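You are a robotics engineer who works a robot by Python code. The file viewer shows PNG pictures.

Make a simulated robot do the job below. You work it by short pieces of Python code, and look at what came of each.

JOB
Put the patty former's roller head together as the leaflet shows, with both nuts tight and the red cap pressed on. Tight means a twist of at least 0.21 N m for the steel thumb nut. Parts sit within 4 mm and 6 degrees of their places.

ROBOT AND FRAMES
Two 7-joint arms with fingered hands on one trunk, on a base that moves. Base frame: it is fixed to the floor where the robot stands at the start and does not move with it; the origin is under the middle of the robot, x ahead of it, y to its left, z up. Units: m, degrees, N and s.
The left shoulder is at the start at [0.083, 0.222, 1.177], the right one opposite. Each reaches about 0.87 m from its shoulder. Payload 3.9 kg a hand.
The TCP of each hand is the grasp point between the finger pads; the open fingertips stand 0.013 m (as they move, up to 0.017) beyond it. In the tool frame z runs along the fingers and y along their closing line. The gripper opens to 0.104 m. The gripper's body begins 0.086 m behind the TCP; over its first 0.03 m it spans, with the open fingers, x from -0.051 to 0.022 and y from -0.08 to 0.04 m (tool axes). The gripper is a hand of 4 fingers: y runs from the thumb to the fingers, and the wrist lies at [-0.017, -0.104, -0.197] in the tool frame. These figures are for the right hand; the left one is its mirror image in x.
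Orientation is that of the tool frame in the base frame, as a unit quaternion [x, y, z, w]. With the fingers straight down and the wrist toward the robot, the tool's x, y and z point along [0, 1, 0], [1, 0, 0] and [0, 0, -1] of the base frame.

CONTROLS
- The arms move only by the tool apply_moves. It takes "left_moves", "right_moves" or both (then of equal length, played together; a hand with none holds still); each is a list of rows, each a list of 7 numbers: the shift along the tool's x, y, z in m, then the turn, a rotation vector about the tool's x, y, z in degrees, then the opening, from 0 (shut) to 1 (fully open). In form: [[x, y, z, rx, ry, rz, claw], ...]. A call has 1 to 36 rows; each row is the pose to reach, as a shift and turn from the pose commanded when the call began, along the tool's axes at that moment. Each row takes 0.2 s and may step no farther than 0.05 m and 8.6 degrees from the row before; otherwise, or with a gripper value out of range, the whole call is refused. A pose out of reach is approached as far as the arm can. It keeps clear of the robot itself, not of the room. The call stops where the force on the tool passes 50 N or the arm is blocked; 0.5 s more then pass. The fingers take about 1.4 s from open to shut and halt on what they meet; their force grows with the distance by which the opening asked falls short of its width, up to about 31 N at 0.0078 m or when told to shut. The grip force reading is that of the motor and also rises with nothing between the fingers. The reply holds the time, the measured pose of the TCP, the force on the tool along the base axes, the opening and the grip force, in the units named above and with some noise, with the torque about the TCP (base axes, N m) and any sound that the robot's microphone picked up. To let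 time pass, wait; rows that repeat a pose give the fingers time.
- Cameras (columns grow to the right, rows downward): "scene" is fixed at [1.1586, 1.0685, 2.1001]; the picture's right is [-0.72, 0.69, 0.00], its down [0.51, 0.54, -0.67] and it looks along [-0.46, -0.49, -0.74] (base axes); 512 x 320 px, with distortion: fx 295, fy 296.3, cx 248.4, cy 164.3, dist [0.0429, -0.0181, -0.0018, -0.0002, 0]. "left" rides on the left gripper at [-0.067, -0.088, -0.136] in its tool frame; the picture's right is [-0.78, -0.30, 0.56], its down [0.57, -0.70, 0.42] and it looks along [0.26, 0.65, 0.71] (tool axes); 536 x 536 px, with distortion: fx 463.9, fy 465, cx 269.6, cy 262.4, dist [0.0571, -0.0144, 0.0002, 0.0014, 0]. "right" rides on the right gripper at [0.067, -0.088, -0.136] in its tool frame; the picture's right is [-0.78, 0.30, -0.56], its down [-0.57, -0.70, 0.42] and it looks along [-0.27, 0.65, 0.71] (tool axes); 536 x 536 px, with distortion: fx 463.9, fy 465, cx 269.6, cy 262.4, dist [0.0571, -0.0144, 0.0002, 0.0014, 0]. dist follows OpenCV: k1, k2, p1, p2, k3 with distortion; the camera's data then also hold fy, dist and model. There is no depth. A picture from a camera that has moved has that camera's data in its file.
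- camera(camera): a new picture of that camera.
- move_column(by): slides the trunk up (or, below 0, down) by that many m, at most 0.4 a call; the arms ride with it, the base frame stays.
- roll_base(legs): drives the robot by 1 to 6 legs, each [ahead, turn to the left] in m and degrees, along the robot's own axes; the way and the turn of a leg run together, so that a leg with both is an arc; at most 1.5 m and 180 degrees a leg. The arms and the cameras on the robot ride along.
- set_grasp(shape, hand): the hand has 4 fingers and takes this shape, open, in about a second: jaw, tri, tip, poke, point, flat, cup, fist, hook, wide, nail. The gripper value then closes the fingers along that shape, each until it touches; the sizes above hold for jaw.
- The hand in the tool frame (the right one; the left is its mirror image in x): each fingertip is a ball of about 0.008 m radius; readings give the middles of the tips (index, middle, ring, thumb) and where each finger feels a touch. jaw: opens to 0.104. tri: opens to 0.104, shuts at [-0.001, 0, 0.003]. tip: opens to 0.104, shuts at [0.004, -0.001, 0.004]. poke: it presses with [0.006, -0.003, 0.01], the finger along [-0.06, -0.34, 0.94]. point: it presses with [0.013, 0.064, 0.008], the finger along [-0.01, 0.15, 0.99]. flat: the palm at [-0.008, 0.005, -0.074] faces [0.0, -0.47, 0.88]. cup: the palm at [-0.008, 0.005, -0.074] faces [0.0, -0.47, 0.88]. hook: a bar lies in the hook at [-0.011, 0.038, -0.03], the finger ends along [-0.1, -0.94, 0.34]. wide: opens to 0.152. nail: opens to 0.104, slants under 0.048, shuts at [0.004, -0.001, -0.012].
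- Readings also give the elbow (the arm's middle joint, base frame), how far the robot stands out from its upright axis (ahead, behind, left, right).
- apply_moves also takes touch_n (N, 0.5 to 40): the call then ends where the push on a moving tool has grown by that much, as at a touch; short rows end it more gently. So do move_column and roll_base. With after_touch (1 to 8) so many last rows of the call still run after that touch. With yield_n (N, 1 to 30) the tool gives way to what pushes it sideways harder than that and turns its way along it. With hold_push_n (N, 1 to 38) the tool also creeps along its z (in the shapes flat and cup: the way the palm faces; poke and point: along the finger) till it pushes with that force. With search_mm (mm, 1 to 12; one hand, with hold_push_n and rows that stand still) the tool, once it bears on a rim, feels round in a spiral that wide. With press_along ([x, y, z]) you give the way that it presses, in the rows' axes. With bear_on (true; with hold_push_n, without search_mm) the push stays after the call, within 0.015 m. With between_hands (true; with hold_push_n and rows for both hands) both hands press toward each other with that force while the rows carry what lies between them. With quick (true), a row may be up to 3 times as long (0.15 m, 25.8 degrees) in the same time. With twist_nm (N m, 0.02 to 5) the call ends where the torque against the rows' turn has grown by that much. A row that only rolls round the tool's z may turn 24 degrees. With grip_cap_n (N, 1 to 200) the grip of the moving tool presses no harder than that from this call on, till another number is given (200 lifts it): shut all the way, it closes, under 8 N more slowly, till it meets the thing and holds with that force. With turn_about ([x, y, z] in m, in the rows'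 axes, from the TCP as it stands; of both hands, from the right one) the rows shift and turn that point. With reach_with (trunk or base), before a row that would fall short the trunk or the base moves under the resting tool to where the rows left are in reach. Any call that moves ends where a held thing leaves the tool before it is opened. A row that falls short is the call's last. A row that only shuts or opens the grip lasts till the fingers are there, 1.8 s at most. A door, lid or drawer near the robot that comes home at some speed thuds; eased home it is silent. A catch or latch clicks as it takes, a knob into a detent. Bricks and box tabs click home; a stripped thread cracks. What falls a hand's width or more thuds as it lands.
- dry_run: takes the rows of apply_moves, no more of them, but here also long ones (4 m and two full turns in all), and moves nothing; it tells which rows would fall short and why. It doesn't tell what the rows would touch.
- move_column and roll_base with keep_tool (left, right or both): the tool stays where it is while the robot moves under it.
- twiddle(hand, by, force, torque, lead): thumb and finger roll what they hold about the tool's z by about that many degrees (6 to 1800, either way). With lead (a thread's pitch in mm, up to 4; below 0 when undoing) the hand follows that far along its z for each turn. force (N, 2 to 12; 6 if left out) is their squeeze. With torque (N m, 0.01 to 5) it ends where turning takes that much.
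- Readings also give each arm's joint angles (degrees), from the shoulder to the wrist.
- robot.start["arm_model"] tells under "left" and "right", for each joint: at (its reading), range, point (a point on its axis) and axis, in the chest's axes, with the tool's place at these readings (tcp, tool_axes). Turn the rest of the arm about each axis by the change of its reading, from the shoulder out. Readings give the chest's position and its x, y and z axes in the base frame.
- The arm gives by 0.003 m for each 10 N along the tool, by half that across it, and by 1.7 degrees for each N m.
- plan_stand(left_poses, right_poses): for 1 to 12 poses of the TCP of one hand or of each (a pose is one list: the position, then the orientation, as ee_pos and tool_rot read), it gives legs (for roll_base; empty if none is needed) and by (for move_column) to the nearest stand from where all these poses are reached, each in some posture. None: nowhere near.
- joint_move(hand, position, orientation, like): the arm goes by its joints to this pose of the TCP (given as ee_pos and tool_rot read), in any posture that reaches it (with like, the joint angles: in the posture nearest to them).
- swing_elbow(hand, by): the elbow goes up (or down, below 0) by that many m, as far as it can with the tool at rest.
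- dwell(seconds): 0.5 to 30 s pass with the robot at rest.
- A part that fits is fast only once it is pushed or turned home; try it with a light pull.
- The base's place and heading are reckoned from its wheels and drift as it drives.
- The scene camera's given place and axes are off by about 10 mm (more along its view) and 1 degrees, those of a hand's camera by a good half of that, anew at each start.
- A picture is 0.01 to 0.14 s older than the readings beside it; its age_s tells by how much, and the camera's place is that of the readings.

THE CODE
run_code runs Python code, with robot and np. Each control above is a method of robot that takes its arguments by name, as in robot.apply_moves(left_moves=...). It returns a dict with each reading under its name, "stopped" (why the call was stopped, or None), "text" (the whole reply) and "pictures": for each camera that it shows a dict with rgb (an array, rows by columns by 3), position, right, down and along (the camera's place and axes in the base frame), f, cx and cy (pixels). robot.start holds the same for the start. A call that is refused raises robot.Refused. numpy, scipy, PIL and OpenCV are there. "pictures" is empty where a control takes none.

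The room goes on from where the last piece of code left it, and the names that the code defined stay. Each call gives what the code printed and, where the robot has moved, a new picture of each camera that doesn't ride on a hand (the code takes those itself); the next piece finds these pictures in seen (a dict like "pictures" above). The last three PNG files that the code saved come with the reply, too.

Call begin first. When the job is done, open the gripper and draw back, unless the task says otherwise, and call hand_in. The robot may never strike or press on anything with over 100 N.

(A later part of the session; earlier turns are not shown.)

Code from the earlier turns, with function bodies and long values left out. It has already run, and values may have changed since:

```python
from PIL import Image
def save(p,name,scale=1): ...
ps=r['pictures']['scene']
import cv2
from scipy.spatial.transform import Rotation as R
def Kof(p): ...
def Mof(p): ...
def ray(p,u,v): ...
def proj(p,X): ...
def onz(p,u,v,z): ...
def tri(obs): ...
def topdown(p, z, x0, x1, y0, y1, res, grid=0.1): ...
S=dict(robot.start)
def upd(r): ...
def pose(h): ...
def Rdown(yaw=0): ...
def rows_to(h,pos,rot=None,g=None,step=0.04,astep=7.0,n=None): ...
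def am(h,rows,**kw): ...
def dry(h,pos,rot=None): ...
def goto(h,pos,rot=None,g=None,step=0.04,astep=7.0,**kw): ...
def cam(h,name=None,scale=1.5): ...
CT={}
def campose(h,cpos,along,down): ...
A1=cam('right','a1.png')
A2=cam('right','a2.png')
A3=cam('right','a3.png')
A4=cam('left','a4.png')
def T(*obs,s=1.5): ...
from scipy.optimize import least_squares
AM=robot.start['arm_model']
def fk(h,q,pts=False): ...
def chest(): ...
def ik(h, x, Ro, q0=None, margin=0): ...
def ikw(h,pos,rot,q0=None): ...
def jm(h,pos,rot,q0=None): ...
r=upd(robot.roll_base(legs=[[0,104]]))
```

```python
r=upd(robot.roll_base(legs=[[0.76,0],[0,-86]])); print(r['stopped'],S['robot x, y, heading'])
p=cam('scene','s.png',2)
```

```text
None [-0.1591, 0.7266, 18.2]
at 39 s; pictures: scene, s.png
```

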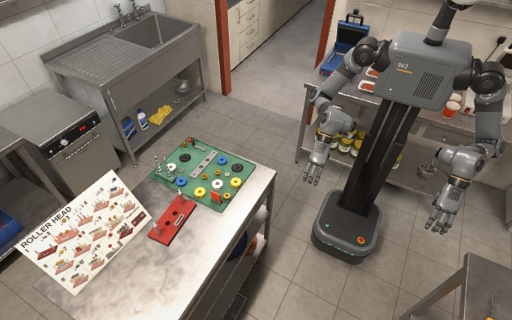

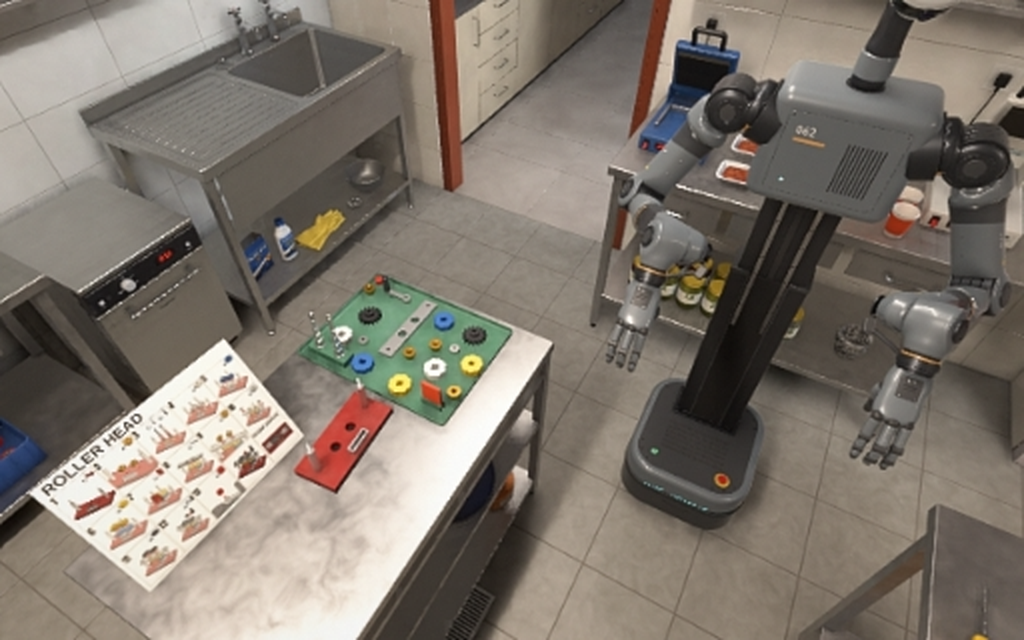

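```python
TH=16.3; tv=np.array([np.cos(np.radians(TH)),np.sin(np.radians(TH)),0]); nv=np.array([-tv[1],tv[0],0])
def tn(X): X=np.r_[X,0][:3]; return np.array([X@tv,X@nv,X[2]])
def W(t,n,z): return t*tv+n*nv+np.array([0,0,z])
def where():
    x,y,hd=S['robot x, y, heading']; return tn([x,y,0])[:2],hd-TH
r=upd(robot.roll_base(legs=[[0.76,-2],[0,-91]])); print(r['stopped'],where())
r=upd(robot.roll_base(legs=[[0.10,0]])); print(r['stopped'],where())
p=cam('scene','s.png',2)
```

```text
None (array([0.7857, 0.7536]), -88.89999999999999)
None (array([0.7866, 0.6522]), -89.3)
at 49 s; pictures: scene, s.png
```

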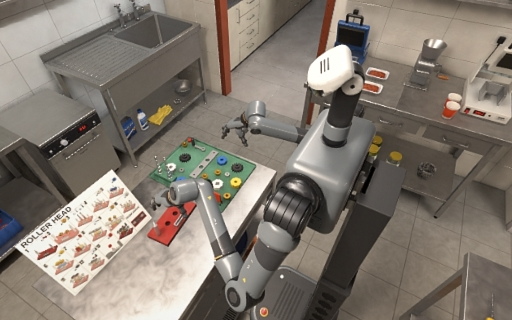

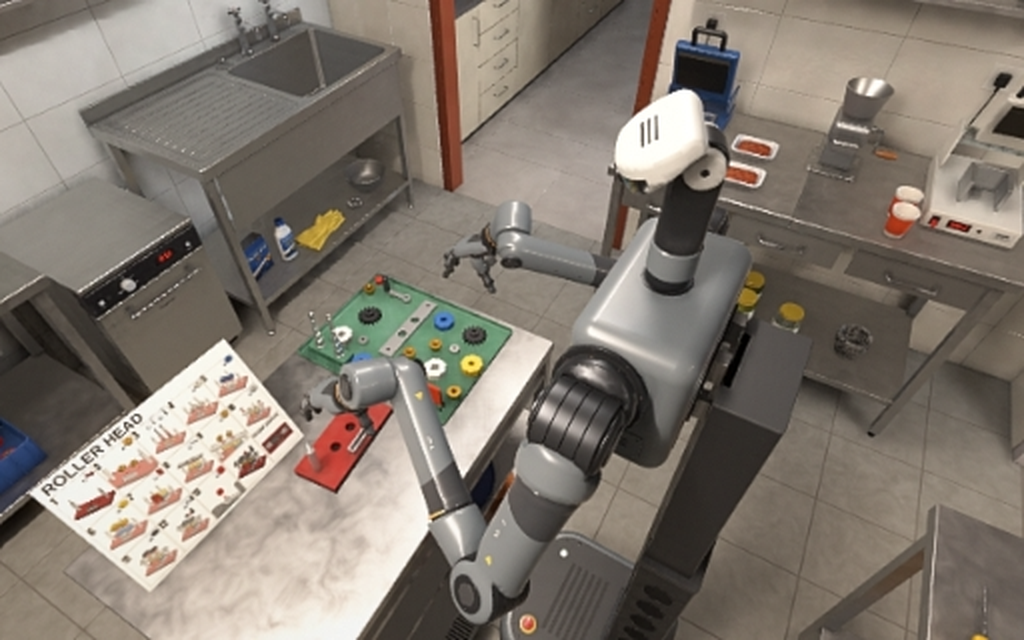

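```python
def lookpose(h,cpos,target,uv=None,roll=0,down=(0,0,-1)):
    # target appears at pixel uv
    if uv is None: uv=(380,220) if h=='left' else (156,220)
    a=np.array(target)-np.array(cpos);a/=np.linalg.norm(a);d=np.array(down,float);d-=a*(d@a);d/=np.linalg.norm(d);M=np.array([np.cross(d,a),d,a]).T
    M=M@R.from_euler('z',roll,degrees=True).as_matrix()
    v=np.array([(uv[0]-269.6)/463.9,(uv[1]-262.4)/465,1]);v/=np.linalg.norm(v)
    Q=R.align_vectors([[0,0,1]],[v])[0].as_matrix()
    M=M@Q
    rot=R.from_matrix(M@CT[h][1].T); return np.array(cpos)-rot.apply(CT[h][0]),rot
for roll in (0,-20,-40,20,40):
    pos,rot=lookpose('left',W(1.12,0.24,1.25),W(1.19,-0.15,1.03),roll=roll)
    q,e,m=ikw('left',pos,rot); print(roll,tn(pos),tn(rot.apply([0,0,1])),q.round(0),round(e,1),round(m))
```

```text
0 [1.1808 0.1295 1.1263] [-0.2968 -0.5068 -0.8094] [-20.  32.  -1. 116.   8. -35.  64.] 0.0 28
-20 [1.1606 0.1312 1.1168] [-0.4256 -0.6089 -0.6694] [-20.  18.   2. 116.   8. -35.  70.] 0.0 28
-40 [1.1386 0.1289 1.1139] [-0.4886 -0.7188 -0.4945] [-20.   6.   3. 117.   6. -35.  79.] 0.0 27
20 [1.1968 0.1241 1.141 ] [-0.1175 -0.4248 -0.8976] [-18.  34.   1. 118.  12. -40.  43.] 0.0 26
40 [1.2065 0.1155 1.1592] [ 0.0906 -0.3729 -0.9234] [-15.  41.  -0. 118.  12. -43.  30.] 0.0 26
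at 49 s; pictures: none, as the robot has not moved
```

```python
pos,rot=lookpose('left',W(1.15,0.27,1.27),W(1.19,-0.15,1.03),roll=0,uv=(350,180))
goto('left',pos,rot)
L1=cam('left','l1.png',2)
```

```text
at 52 s; pictures: scene, l1.png
```

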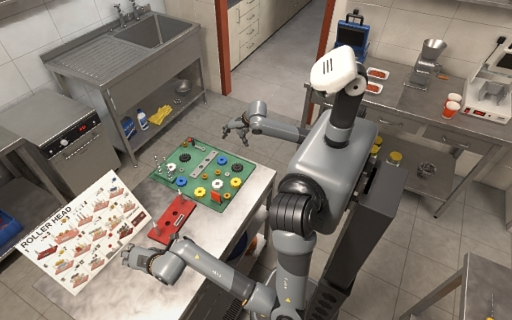

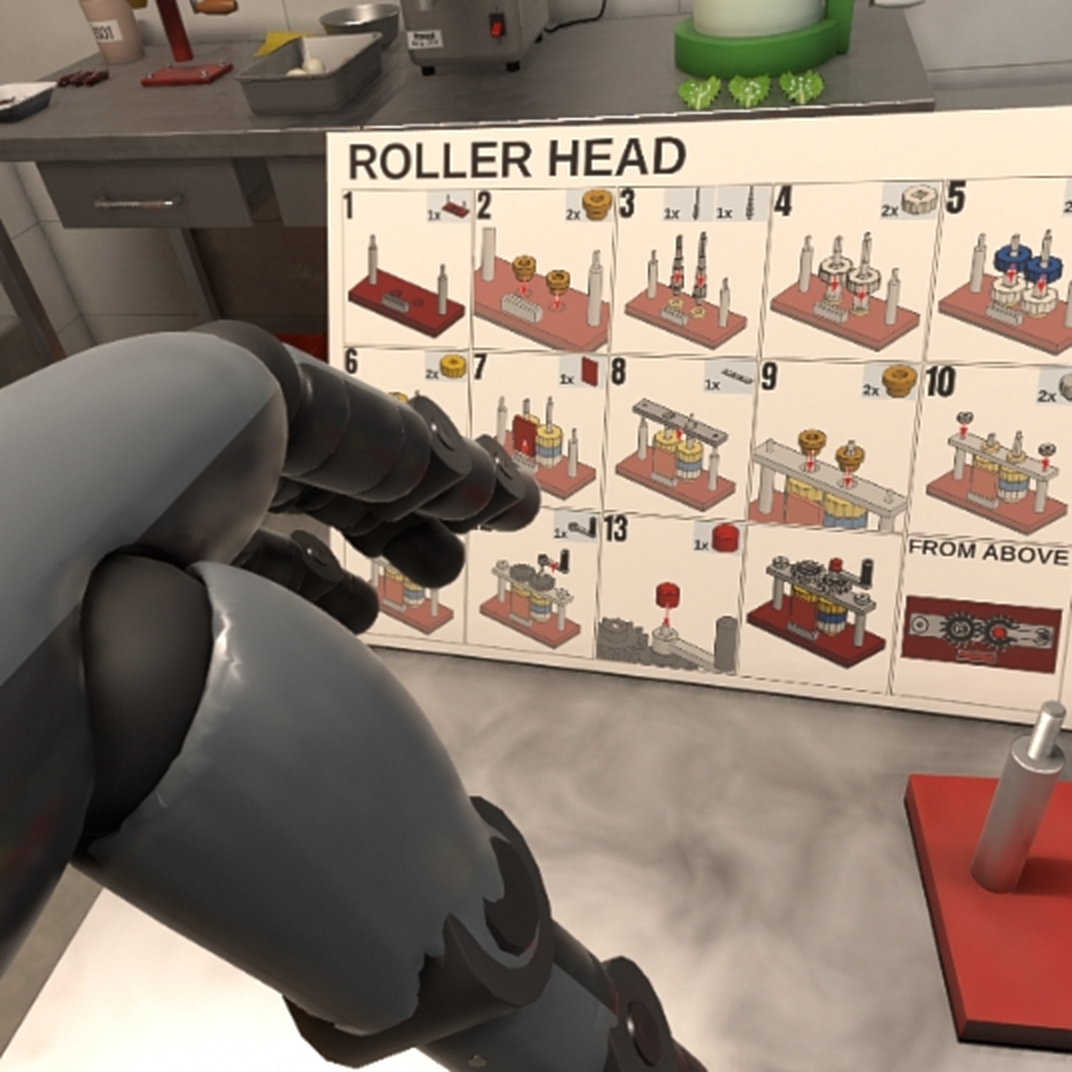

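```python
pos,rot=lookpose('left',W(1.30,0.17,1.23),W(1.31,-0.17,1.05),roll=0,uv=(370,200))
print(tn(pos))
goto('left',pos,rot)
L2=cam('left','l2.png',2)
```

```text
[1.34   0.0537 1.1031]
at 54 s; pictures: scene, l2.png
```

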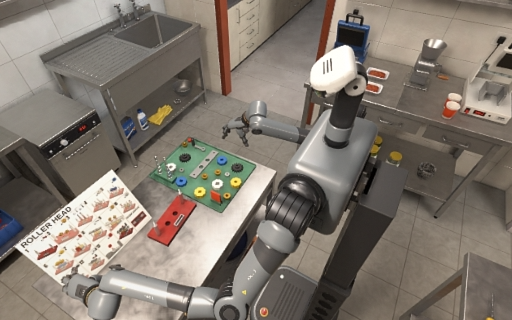

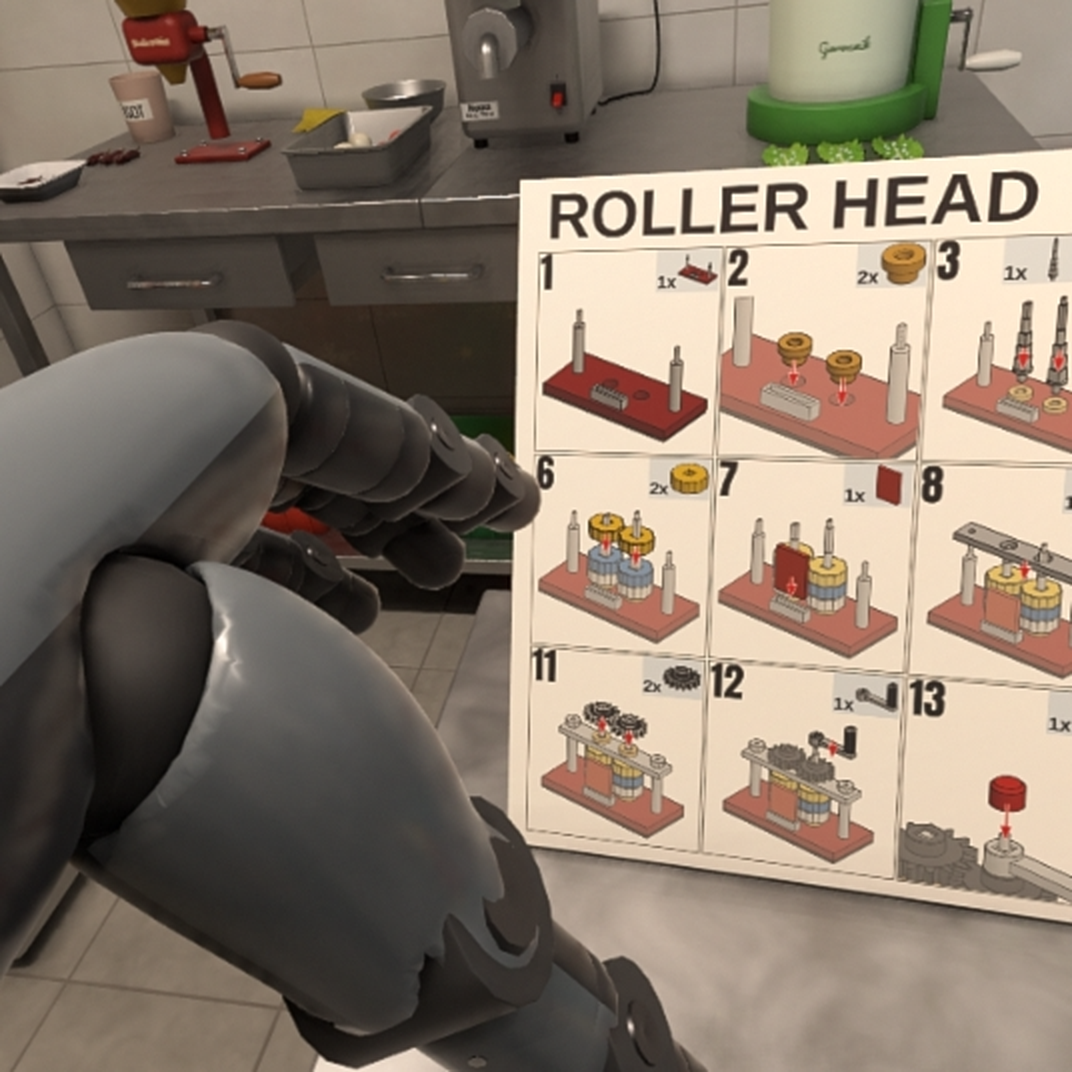

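```python
pts=[T((L1,327,133),(L2,520,181),s=2),T((L1,619,186),(L2,934,241),s=2),T((L1,597,514),(L2,906,673),s=2),T((L1,667,593),(L2,1007,790),s=2),T((L1,472,350),(L2,715,457),s=2)]
for X,e in pts: print(tn(X),e)
P=np.array([x for x,e in pts]);c=P.mean(0);u,s,vt=np.linalg.svd(P-c);LN=vt[2]*np.sign(vt[2]@nv);LC=c;print(tn(LN),s)
def onleaf(p,u,v,s=2):
    o,d=ray(p,u/s,v/s);return o+d*((LC-o)@LN)/(d@LN)
for nm,uv in dict(p3=(690,270),p5=(1010,270),p8=(680,440),p10=(1000,450),fin=(815,610),above=(980,630)).items(): print(nm,tn(onleaf(L1,*uv)))
```

```text
[ 1.4105 -0.237   1.1198] [0.001, 0.001]
[ 1.2405 -0.2209  1.093 ] [0.0013, 0.0013]
[ 1.2429 -0.1243  0.9485] [0.0007, 0.0007]
[ 1.2026 -0.1068  0.9076] [0.0005, 0.0005]
[ 1.3214 -0.176   1.0185] [0.0009, 0.0009]
[-0.0024  0.8451  0.5347] [0.2528 0.0992 0.0055]
p3 [ 1.1999 -0.1985  1.0574]
p5 [ 1.0465 -0.1984  1.0567]
p8 [ 1.1997 -0.1505  0.9816]
p10 [ 1.0418 -0.152   0.9832]
fin [ 1.1228 -0.104   0.9078]
above [ 1.0423 -0.1028  0.9055]
at 54 s; pictures: none, as the robot has not moved
```

```python
def handpts(h,pos,rot):
    P=np.array([[0.012,0.075,0.012],[-0.045,0.075,0.012],[0,-0.069,0.012],[-0.05,0.07,-0.05],[0.025,0.07,-0.05],[-0.05,-0.08,-0.09],[0.02,-0.08,-0.09]])
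    if h=='left':P[:,0]*=-1
    return pos+rot.apply(P)
views=[]
for nm,tg,uv in [('l3',W(1.16,-0.175,1.02),(380,170)),('l4',W(1.08,-0.175,1.02),(360,170)),('l5',W(1.10,-0.115,0.92),(380,200))]:
    pos,rot=lookpose('left',tg+0.25*(LN if nm!='l5' else W(0,0.6,0.8))+W(0.02,0,0.0),tg,roll=0,uv=uv)
    hp=handpts('left',pos,rot); q,e,m=ikw('left',pos,rot)
    print(nm,tn(pos),'leaf clr',((hp-LC)@LN).min(),'zmin',hp[:,2].min(),'tmin',(hp@tv).min(),q.round(0),round(e,1),round(m)); views.append((nm,pos,rot))
```

```text
l3 [ 1.2096 -0.0653  1.0123] leaf clr 0.024802219198892174 zmin 0.9888926214082445 tmin 1.1791130083748298 [ 35.  31.  -8.  40.  64. -30.   0.] 0.0 38
l4 [ 1.1228 -0.0657  1.0113] leaf clr 0.021723410640331318 zmin 0.9862623561190129 tmin 1.0938303283242452 [ 28.  25. -11.  54.  46. -31.  19.] 0.0 48
l5 [ 1.1527 -0.0222  0.9561] leaf clr 0.022692889318386374 zmin 0.9179946456266304 tmin 1.125424017530381 [ 34.  28. -19.  42.  49. -40.  20.] 0.0 40
at 54 s; pictures: none, as the robot has not moved
```

```python
LV={}
for nm,tg,uv in [('l3',W(1.18,-0.175,1.02),(380,190)),('l4',W(1.08,-0.175,1.02),(380,190)),('l5',W(1.10,-0.115,0.92),(390,200))]:
    pos,rot=lookpose('left',tg+0.29*(LN if nm!='l5' else W(0,0.6,0.8))+W(0.03,0,0.0),tg,roll=0,uv=uv)
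    hp=handpts('left',pos,rot); print(((hp-LC)@LN).min(),(hp@tv).min())
    goto('left',pos,rot); p=cam('left'); LV[nm]=p
    im=Image.fromarray(p['rgb']).crop((200,30,536,366)).resize((1176,1176),Image.LANCZOS); im.save(nm+'.png')
```

```text
0.06057766062041924 1.2077204851763859
off by [ 0.0001 -0.0028 -0.0016] 0.4
0.060814252301296376 1.1077204851763862
off by [-0.0008  0.0027  0.0015] 0.5
0.05900047006065572 1.1382780548817457
at 58 s; pictures: scene, l3.png, l4.png, l5.png
```

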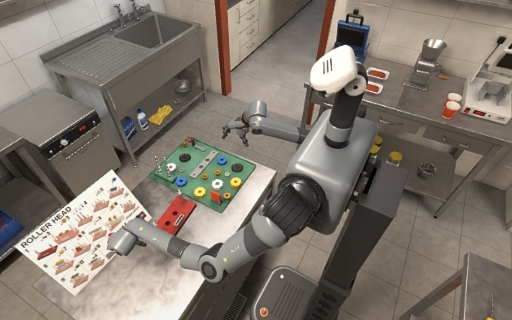

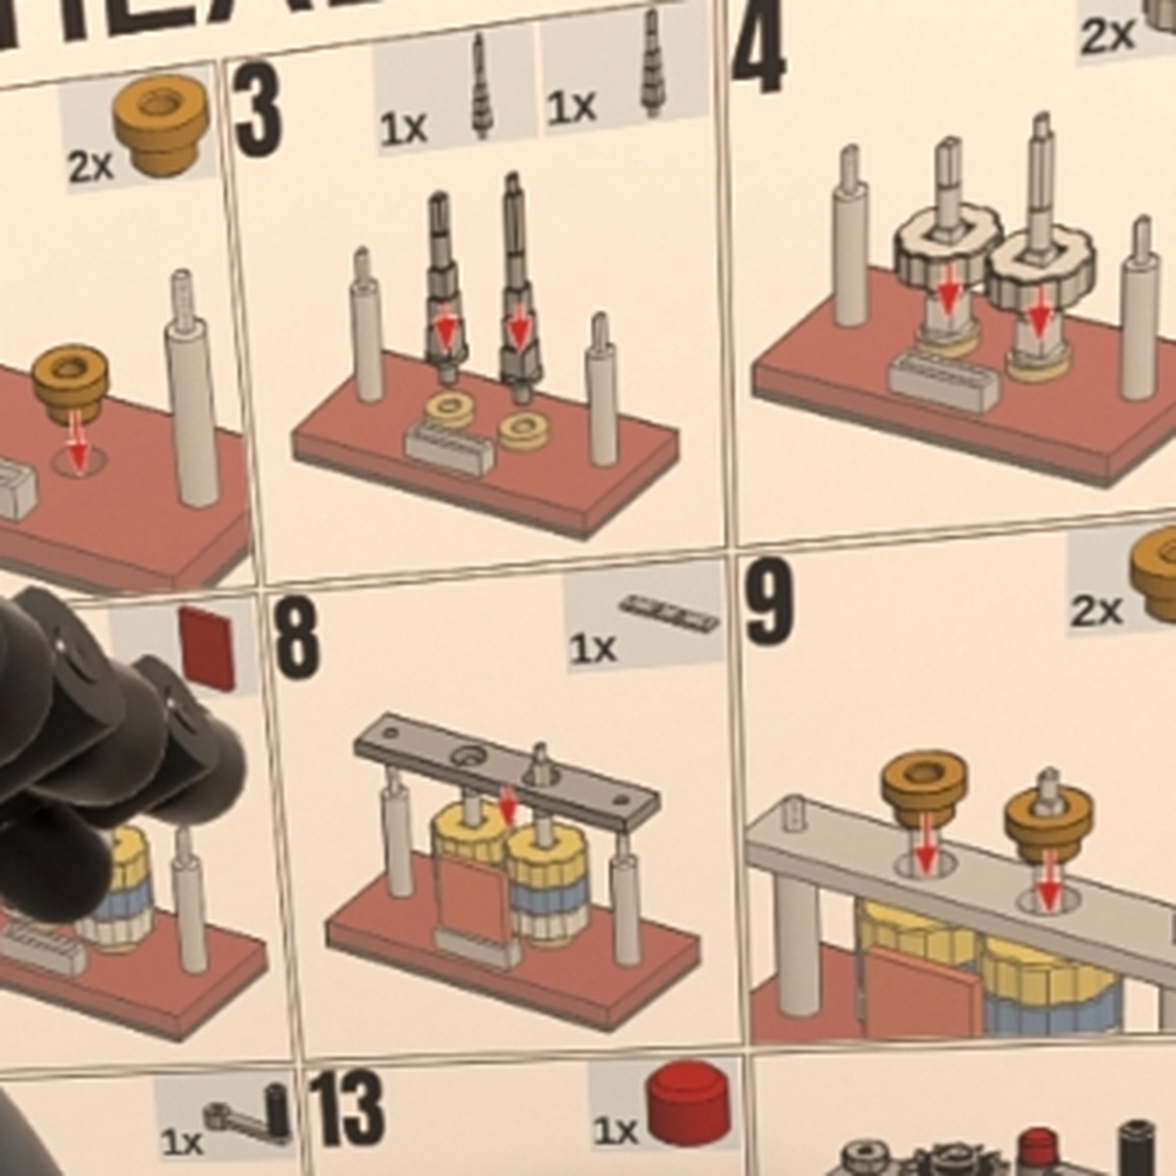

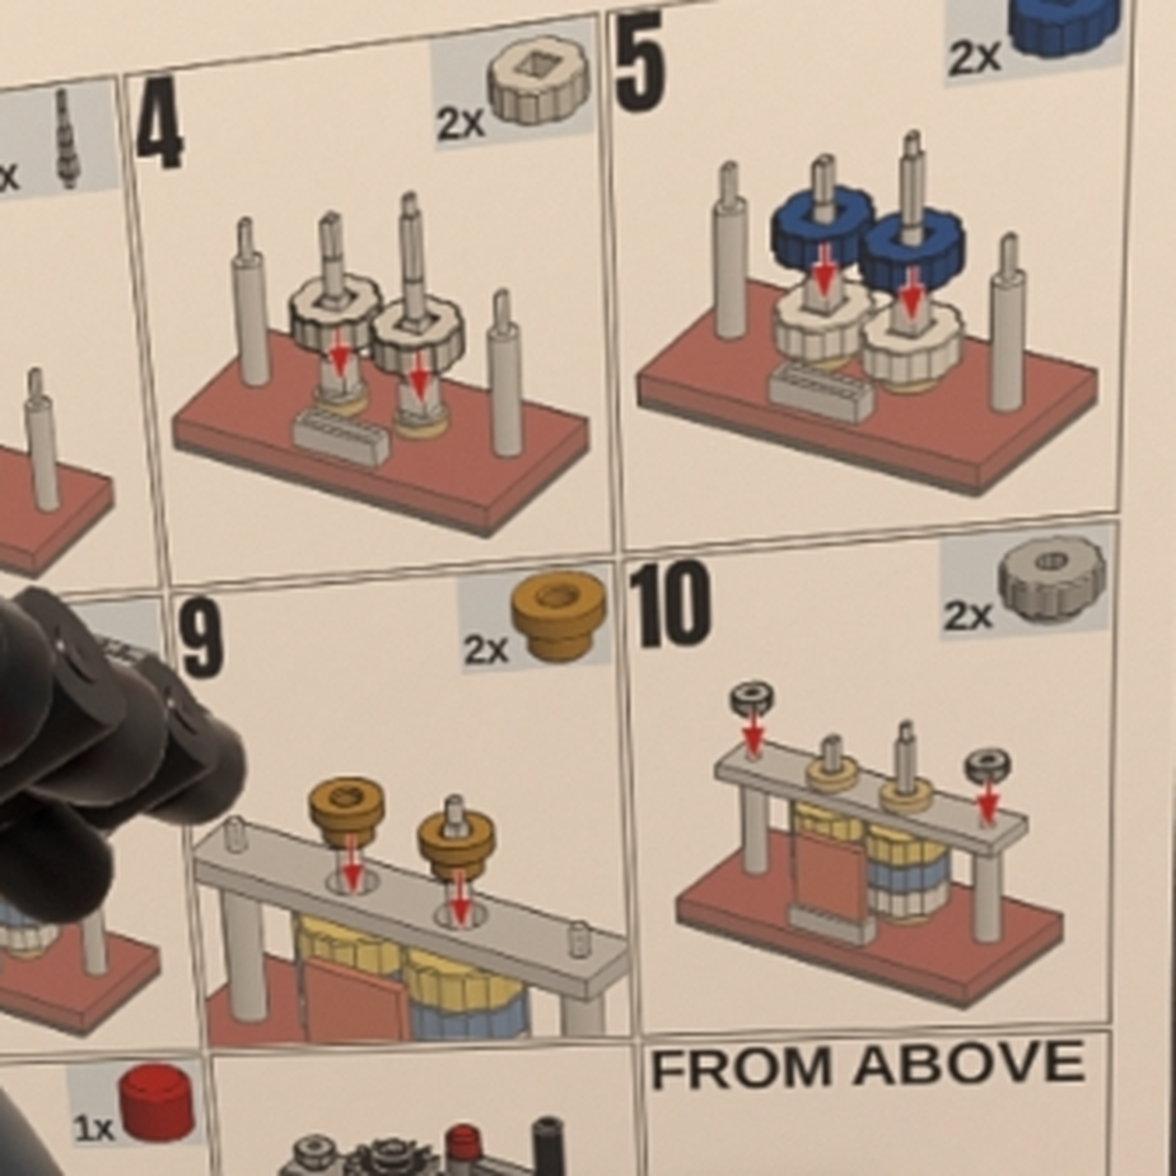

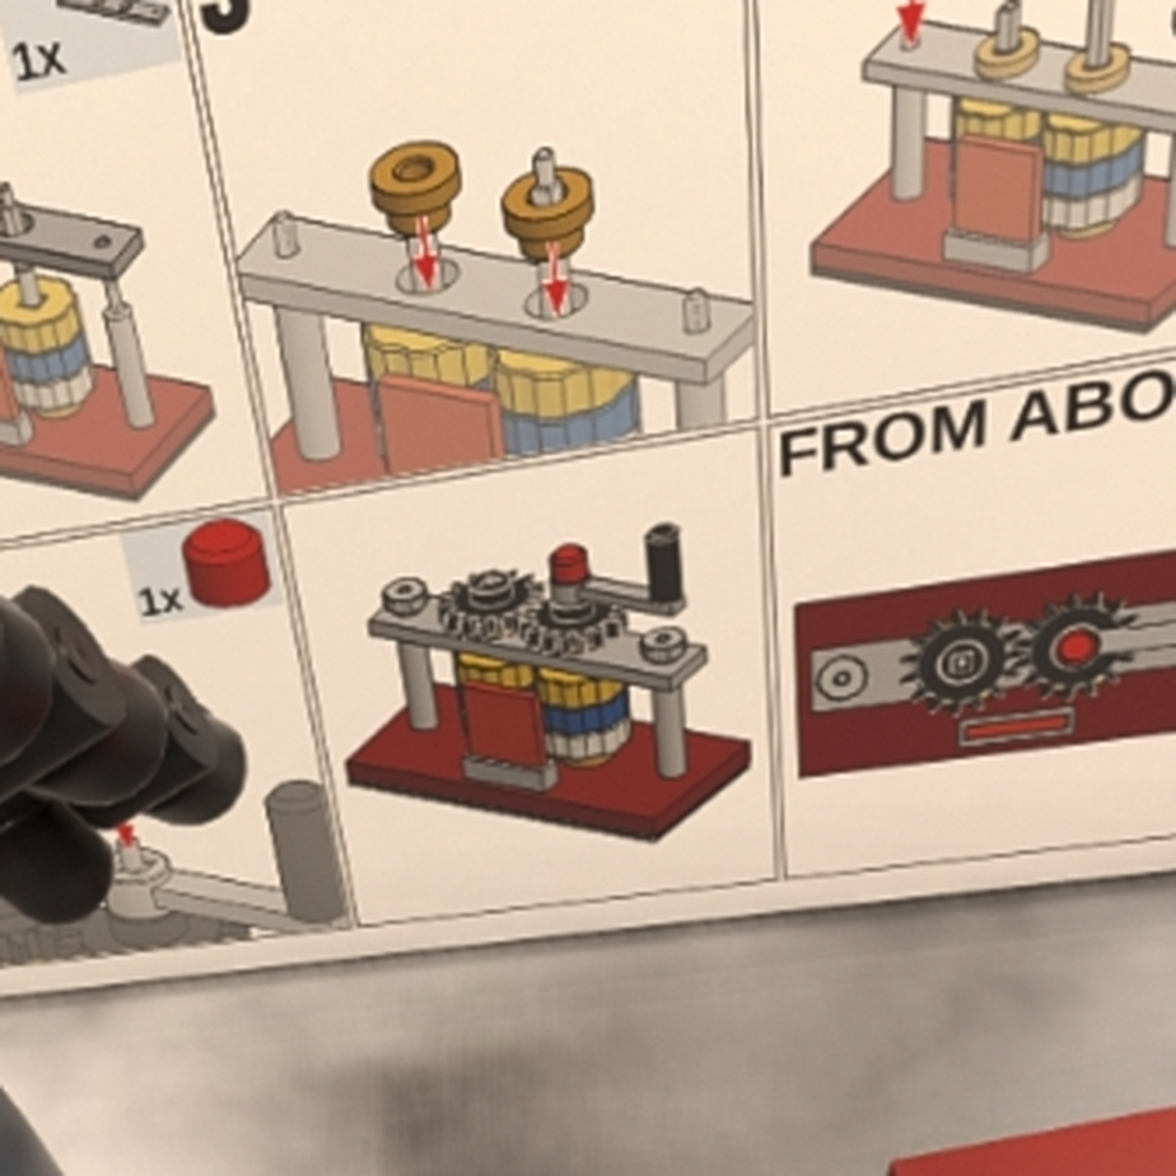

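```python
HD=TH-90
goto('left',W(1.15,0.12,1.15),Rdown(HD))
parts=dict(bushA=(A4,672,357,0.88),bushB=(A4,695,460,0.88),bushC=(A4,452,505,0.88),bushD=(A2,240,480,0.88),
 white1=(A4,573,452,.888),white2=(A2,178,205,.888),blue1=(A4,664,209,.885),yel1=(A4,537,337,.888),yel2=(A4,550,598,.888),nut1=(A4,664,544,.882),nut2=(A2,71,195,.882),
 gear1=(A4,743,663,.885),gear2=(A2,142,330,.885),crank=(A1,202,557,.88),cap=(A2,240,573,.875),br1=(A1,161,282,.875),br2=(A1,72,544,.875),scr=(A4,405,405,0.93),shL=(A3,187,368,.89),shS=(A3,277,402,.89))
for k,(p,u,v,z) in parts.items(): print(k,tn(onz(p,u/1.5,v/1.5,z)))
print('blue2',tn(onz(ps,665/3,480/3,0.885))-tn(onz(ps,544/3,543/3,0.885))+tn(onz(A4,664/1.5,209/1.5,.885)))
```

```text
bushA [0.6454 0.0014 0.88  ]
bushB [0.5873 0.0465 0.88  ]
bushC [0.6952 0.1754 0.88  ]
bushD [ 0.5087 -0.2442  0.88  ]
white1 [0.6466 0.09   0.888 ]
white2 [ 0.6851 -0.1934  0.888 ]
blue1 [ 0.7286 -0.0842  0.885 ]
yel1 [0.7341 0.0427 0.888 ]
yel2 [0.5906 0.1664 0.888 ]
nut1 [0.5657 0.0964 0.882 ]
nut2 [ 0.6702 -0.1341  0.882 ]
gear1 [0.4962 0.1157 0.885 ]
gear2 [ 0.5885 -0.1809  0.885 ]
crank [ 0.4791 -0.1269  0.88  ]
cap [ 0.4576 -0.2483  0.875 ]
br1 [ 0.6603 -0.0565  0.875 ]
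br2 [ 0.4703 -0.0574  0.875 ]
scr [0.749  0.1439 0.93  ]
shL [ 0.7418 -0.1508  0.89  ]
shS [ 0.742  -0.2151  0.89  ]
blue2 [0.4949 0.0158 0.885 ]
at 60 s; pictures: scene
```

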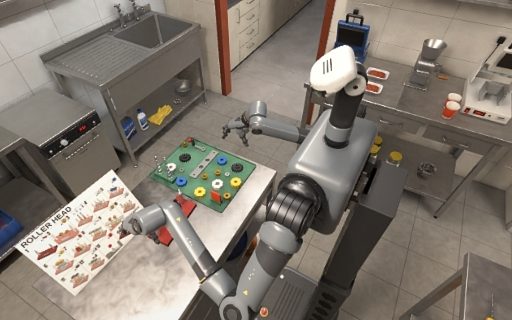

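```python
def feas(h,t0,n0,hd,cz,t,n,z,yaw):
    C=R.from_euler('z',TH+hd,degrees=True).as_matrix(); c=W(t0,n0,cz)
    q,e,m=ik(h,C.T@(W(t,n,z)-c),C.T@Rdown(TH+yaw).as_matrix()); return round(e),round(m),round(q[3])
for t0 in (0.72,0.8):
  for cz in (1.12,1.25):
    print(t0,cz,{k:feas('right',t0,0.57,-90,cz,*v) for k,v in dict(cap=(0.458,-0.248,0.875,-95),shS=(0.742,-0.215,1.0,-85),shSup=(0.742,-0.215,1.06,-85),h1=(0.9,0.013,0.89,-70),h2=(0.96,0.02,1.05,-70),p2=(1.028,0.024,0.99,-60),bushC=(0.695,0.175,0.88,-60),yel2=(.59,.166,.88,-90)).items()})
```

```text
0.72 1.12 {'cap': (0, 39, 41), 'shS': (0, 37, 40), 'shSup': (0, 29, 31), 'h1': (0, 40, 92), 'h2': (0, 26, 78), 'p2': (0, 22, 65), 'bushC': (0, 1, 143), 'yel2': (0, 0, 144)}
0.72 1.25 {'cap': (8, 19, 21), 'shS': (0, 33, 37), 'shSup': (0, 36, 42), 'h1': (0, 31, 79), 'h2': (0, 32, 82), 'p2': (0, 18, 62), 'bushC': (0, 13, 131), 'yel2': (0, 9, 135)}
0.8 1.12 {'cap': (0, 27, 29), 'shS': (0, 43, 54), 'shSup': (0, 39, 50), 'h1': (0, 32, 104), 'h2': (0, 27, 97), 'p2': (0, 32, 85), 'bushC': (0, 0, 144), 'yel2': (3, 0, 144)}
0.8 1.25 {'cap': (17, 19, 21), 'shS': (0, 43, 52), 'shSup': (0, 46, 55), 'h1': (0, 39, 92), 'h2': (0, 31, 97), 'p2': (0, 35, 84), 'bushC': (0, 7, 137), 'yel2': (0, 5, 139)}
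at 60 s; pictures: none, as the robot has not moved
```

```python
c=np.array([-0.1591,0.7266,0]);Rb=R.from_euler('z',18.2,degrees=True)
for z in (0.15,0.2,0.25):
    print(z,[Rb.inv().apply(onz(ps,u/2,v/2,z)-c)[:2] for u,v in [(678,497),(640,420),(757,460)]])
print('bottom front',Rb.inv().apply(onz(ps,672/2,520/2,0.03)-c))
goto('right',W(0.62,0.30,1.2),Rdown(HD))
p=cam('right','r.png'); B0=p
print(S['right_joint angles'])
```

```text
0.15 [array([0.197 , 0.0163]), array([-0.0475, -0.2065]), array([-0.0849,  0.2288])]
0.2 [array([0.2268, 0.0137]), array([-0.0115, -0.2034]), array([-0.0479,  0.2207])]
0.25 [array([0.2565, 0.0111]), array([ 0.0246, -0.2003]), array([-0.0109,  0.2126])]
bottom front [0.2237 0.0293 0.03  ]
off by [ 0.0002 -0.0484 -0.0132] 0.6
[-18.9, -6.0, -23.1, 143.9, -18.5, -91.3, 5.1]
at 62 s; pictures: scene, r.png
```

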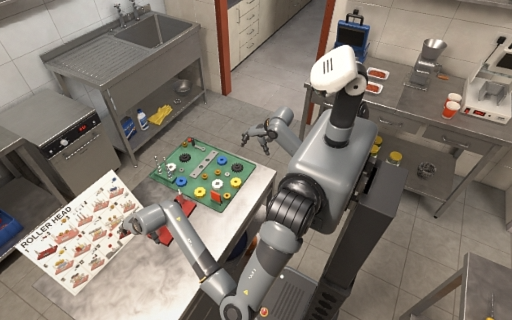

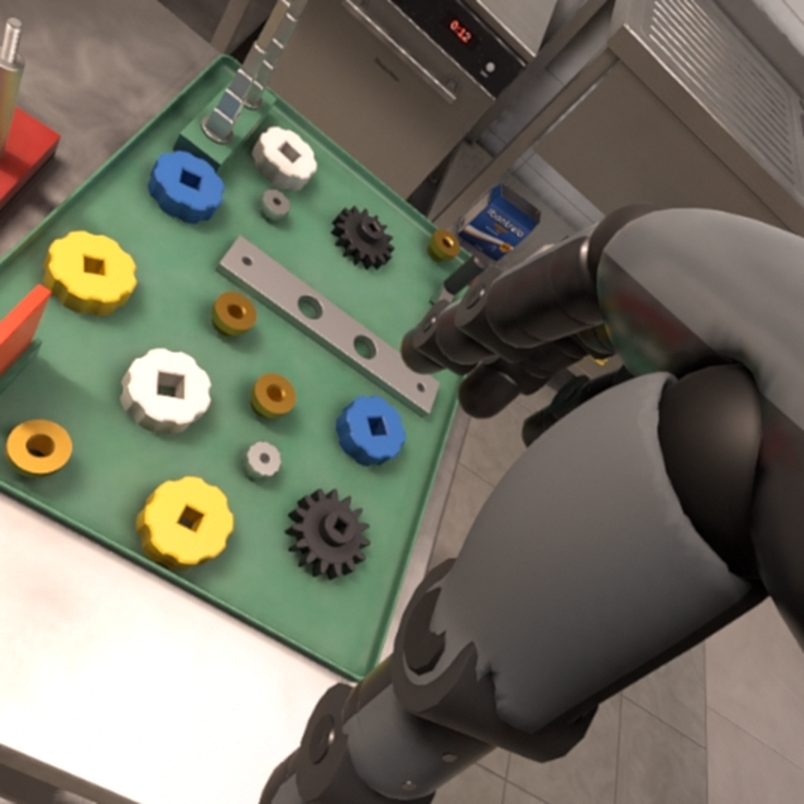

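```python
e=[tn(onz(B0,u/1.5,v/1.5,0.86)) for u,v in [(0,745),(145,802)]]; print(e)
print(tn(onz(B0,170/1.5,384/1.5,.888)),tn(onz(B0,190/1.5,180/1.5,.888)),where())
goto('right',W(0.62,0.14,1.17),Rdown(HD))
d=where()[0][1]-(max(e[0][1],e[1][1])+0.235+0.02); print(d)
r=upd(robot.roll_base(legs=[[float(min(d,0.085)),0]])); print(r['stopped'],where()); print(r['text'])
```

```text
[array([0.6346, 0.2907, 0.86  ]), array([0.5508, 0.2858, 0.86  ])]
[0.677  0.0702 0.888 ] [ 0.7607 -0.1016  0.888 ] (array([0.7866, 0.6526]), -89.3)
0.10689925545519607
None (array([0.7932, 0.566 ]), -89.3)
clock: 64.5
left_ee_pos: [1.0974, 0.3519, 1.15]
left_tool_rot: [0.99, 0.142, -0.001, -0.005]
left_force: [0.8, -1.0, -0.4]
left_torque: [0.03, -0.01, 0.05]
left_gripper_width: 0.1039
left_grasp_force: 0.2
left_shape: jaw
left_fingertips: [[-0.0123, 0.0593, 0.0028], [0.0112, 0.0587, 0.004], [0.0346, 0.0599, -0.0005], [-0.0005, -0.0597, 0.0004]]
left_joint angles: [0.4, 40.9, -3.7, 116.6, 31.1, -73.3, 19.7]
left_elbow: [1.0217, 0.7898, 1.253]
right_ee_pos: [0.5832, 0.2222, 1.1668]
right_tool_rot: [0.99, 0.142, -0.001, -0.004]
right_force: [0.1, 0.1, -0.2]
right_torque: [0.06, 0.03, 0.0]
right_gripper_width: 0.1037
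right_grasp_force: 0.0
right_shape: jaw
right_fingertips: [[0.0116, 0.0585, 0.0027], [-0.0111, 0.0596, 0.0032], [-0.0353, 0.0603, -0.0003], [0.0001, -0.0599, 0.0006]]
right_joint angles: [3.9, 14.2, -20.5, 124.7, -1.2, -89.5, 26.5]
right_elbow: [0.3659, 0.5677, 1.1908]
trunk travel left (down, up): [-0.925, 0.015]
robot x, y, heading: [0.6025, 0.7659, -73.0]
stands out: [0.622, 0.24, 0.488, 0.349]
chest position: [0.6017, 0.7616, 1.4722]
chest axes: [[0.2977, -0.9547, -0.0046], [0.9547, 0.2977, -0.0002], [0.0015, -0.0043, 1.0]]
at 64 s; pictures: scene
```

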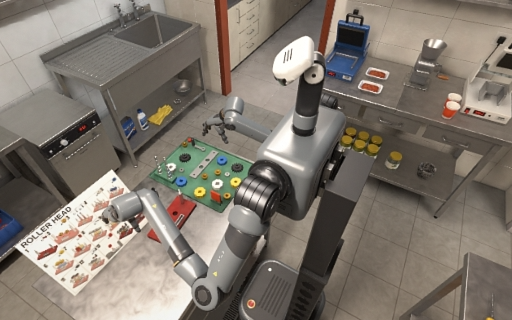

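```python
r=upd(robot.roll_base(legs=[[0.018,0]])); print(r['stopped'],where())
goto('right',W(0.62,-0.02,1.16),Rdown(HD)); goto('left',W(1.15,0.08,1.17),Rdown(HD))
r=upd(robot.move_column(by=-0.14,keep_tool='both')); print(r['stopped'],S['chest position'],S['right_joint angles'],S['left_joint angles'])
for i in range(4):
    upd(robot.dwell(seconds=0.5)); p=cam('right'); print(S['right_ee_pos'],S['right_tool_rot'],p['position'],p['along'],S['right_force'],S['chest position'],S['robot x, y, heading'])
print(robot.camera(camera='right')['text'])
```

```text
None (array([0.7903, 0.5488]), -88.89999999999999)
None [0.6046, 0.7495, 1.3356] [27.4, 13.7, -11.7, 120.0, 7.6, -107.2, 24.7] [1.5, 48.2, 13.7, 136.5, 47.2, -95.9, 25.3]
[0.6015, 0.1561, 1.1611] [0.99, 0.142, 0.001, 0.003] [0.6401 0.2611 1.296 ] [-0.0691 -0.6998 -0.7109] [-0.1, 0.5, 0.2] [0.6046, 0.7496, 1.3356] [0.6044, 0.7487, -72.6]
[0.6014, 0.1562, 1.1611] [0.99, 0.142, 0.001, 0.003] [0.64   0.2611 1.296 ] [-0.0692 -0.6998 -0.7109] [0.7, 0.9, -0.4] [0.6046, 0.7497, 1.3356] [0.6044, 0.7487, -72.6]
[0.6014, 0.1562, 1.1611] [0.99, 0.142, 0.001, 0.003] [0.64   0.2612 1.2959] [-0.0692 -0.6998 -0.7109] [0.0, -1.0, 0.7] [0.6046, 0.7498, 1.3356] [0.6044, 0.7487, -72.6]
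[0.6014, 0.1562, 1.161] [0.99, 0.142, 0.001, 0.003] [0.64   0.2612 1.2959] [-0.0692 -0.6999 -0.7108] [0.1, -0.5, 0.1] [0.6046, 0.7498, 1.3356] [0.6044, 0.7487, -72.6]
taken
at 73 s; pictures: scene
```

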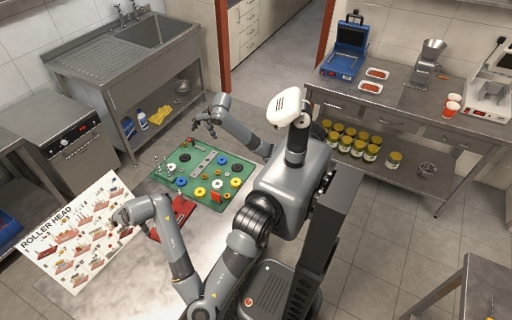

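```python
def RT(yaw,rx=0,ry=0): return Rdown(HD+yaw)*R.from_euler('xy',[rx,ry],degrees=True)
goto('left',W(1.25,0.10,1.17),Rdown(HD+10))
CR=[]
plan=[(0.62,-0.02,1.10,0,0,0),(0.62,0.0,1.10,-25,0,0),(0.58,0.0,1.10,-45,10,0),(0.60,0.02,1.08,-10,20,0),(0.58,-0.06,1.08,20,15,10),(0.56,-0.10,1.09,45,10,0),
 (0.62,-0.12,1.10,20,0,20),(0.66,-0.1,1.12,0,15,-15),(0.70,-0.02,1.12,-15,-10,-10),(0.78,-0.02,1.10,0,10,0),(0.86,0.0,1.10,10,0,0),(0.86,-0.05,1.10,40,10,0),(0.92,0.02,1.10,-15,10,0),(0.80,-0.08,1.11,60,10,10)]
for t,n,z,yaw,rx,ry in plan:
    q,e,m=ikw('right',W(t,n,z),RT(yaw,rx,ry),S['right_joint angles']); print((t,n,z,yaw,rx,ry),q.round(0),round(e,1),round(m),handpts('right',W(t,n,z),RT(yaw,rx,ry))[:,2].min().round(3))
```

```text
(0.62, -0.02, 1.1, 0, 0, 0) [ 20.  10. -13. 117.   2. -98.  22.] 0.0 17 1.088
(0.62, 0.0, 1.1, -25, 0, 0) [  20.    8.  -19.  116.  -15. -106.   44.] 0.0 9 1.088
(0.58, 0.0, 1.1, -45, 10, 0) [  26.   -7.   -3.  106.  -29. -114.   43.] 0.0 1 1.075
(0.6, 0.02, 1.08, -10, 20, 0) [  30.   48.  -29.  118.   46. -102.   59.] 0.0 13 1.043
(0.58, -0.06, 1.08, 20, 15, 10) [  35.   14.    3.   93.   29. -105.   -2.] 0.0 10 1.042
(0.56, -0.1, 1.09, 45, 10, 0) [ 41.  40. -19.  88.  60. -87. -15.] 0.0 28 1.065
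(0.62, -0.12, 1.1, 20, 0, 20) [ 36.  17.   1.  89.  40. -87.   4.] 0.0 28 1.073
(0.66, -0.1, 1.12, 0, 15, -15) [  50.   16.  -26.   82.   13. -107.   30.] 0.0 8 1.087
(0.7, -0.02, 1.12, -15, -10, -10) [  26.    5.  -32.  109.  -25. -103.   40.] 0.0 12 1.097
(0.78, -0.02, 1.1, 0, 10, 0) [  39.   10.  -33.  102.   13. -106.   47.] 0.0 9 1.075
(0.86, 0.0, 1.1, 10, 0, 0) [ 39.   9. -45. 104.   8. -97.  50.] 0.0 18 1.088
(0.86, -0.05, 1.1, 40, 10, 0) [ 50.   7. -34.  87.  32. -92.  14.] 0.0 23 1.075
(0.92, 0.02, 1.1, -15, 10, 0) [  57.    5.  -55.   90.   25. -109.   87.] 0.0 6 1.075
(0.8, -0.08, 1.11, 60, 10, 10) [ 55.   9. -19.  73.  50. -96. -16.] 0.0 19 1.078
at 75 s; pictures: scene
```

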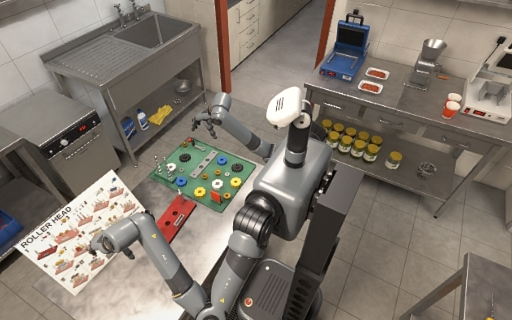

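```python
def look(h,name=None,scale=1.5,settle=0.5):
    if settle: upd(robot.dwell(seconds=settle))
    p=cam(h,name,scale); p['q']=list(S[h+'_joint angles']); p['chest']=list(S['chest position']); return p
def sheet(ps_,name,cols=4,sz=400):
    n=len(ps_);rows=(n+cols-1)//cols;im=Image.new('RGB',(cols*sz,rows*sz))
    for i,p in enumerate(ps_):
        a=p['rgb'] if isinstance(p,dict) else p
        im.paste(Image.fromarray(a).resize((sz,sz),Image.LANCZOS),((i%cols)*sz,(i//cols)*sz))
    im.save(name)
plan[2]=(0.58,0.0,1.10,-35,0,0)
for t,n,z,yaw,rx,ry in plan:
    r=goto('right',W(t,n,z),RT(yaw,rx,ry))
    if r['stopped']: break
    CR.append(look('right'))
sheet(CR,'cr.png')
```

```text
off by [-0.0017  0.0008 -0.0025] 0.2
off by [ 0.0025 -0.0016  0.002 ] 0.2
off by [-0.0022 -0.0023 -0.0006] 0.4
at 102 s; pictures: scene, cr.png
```

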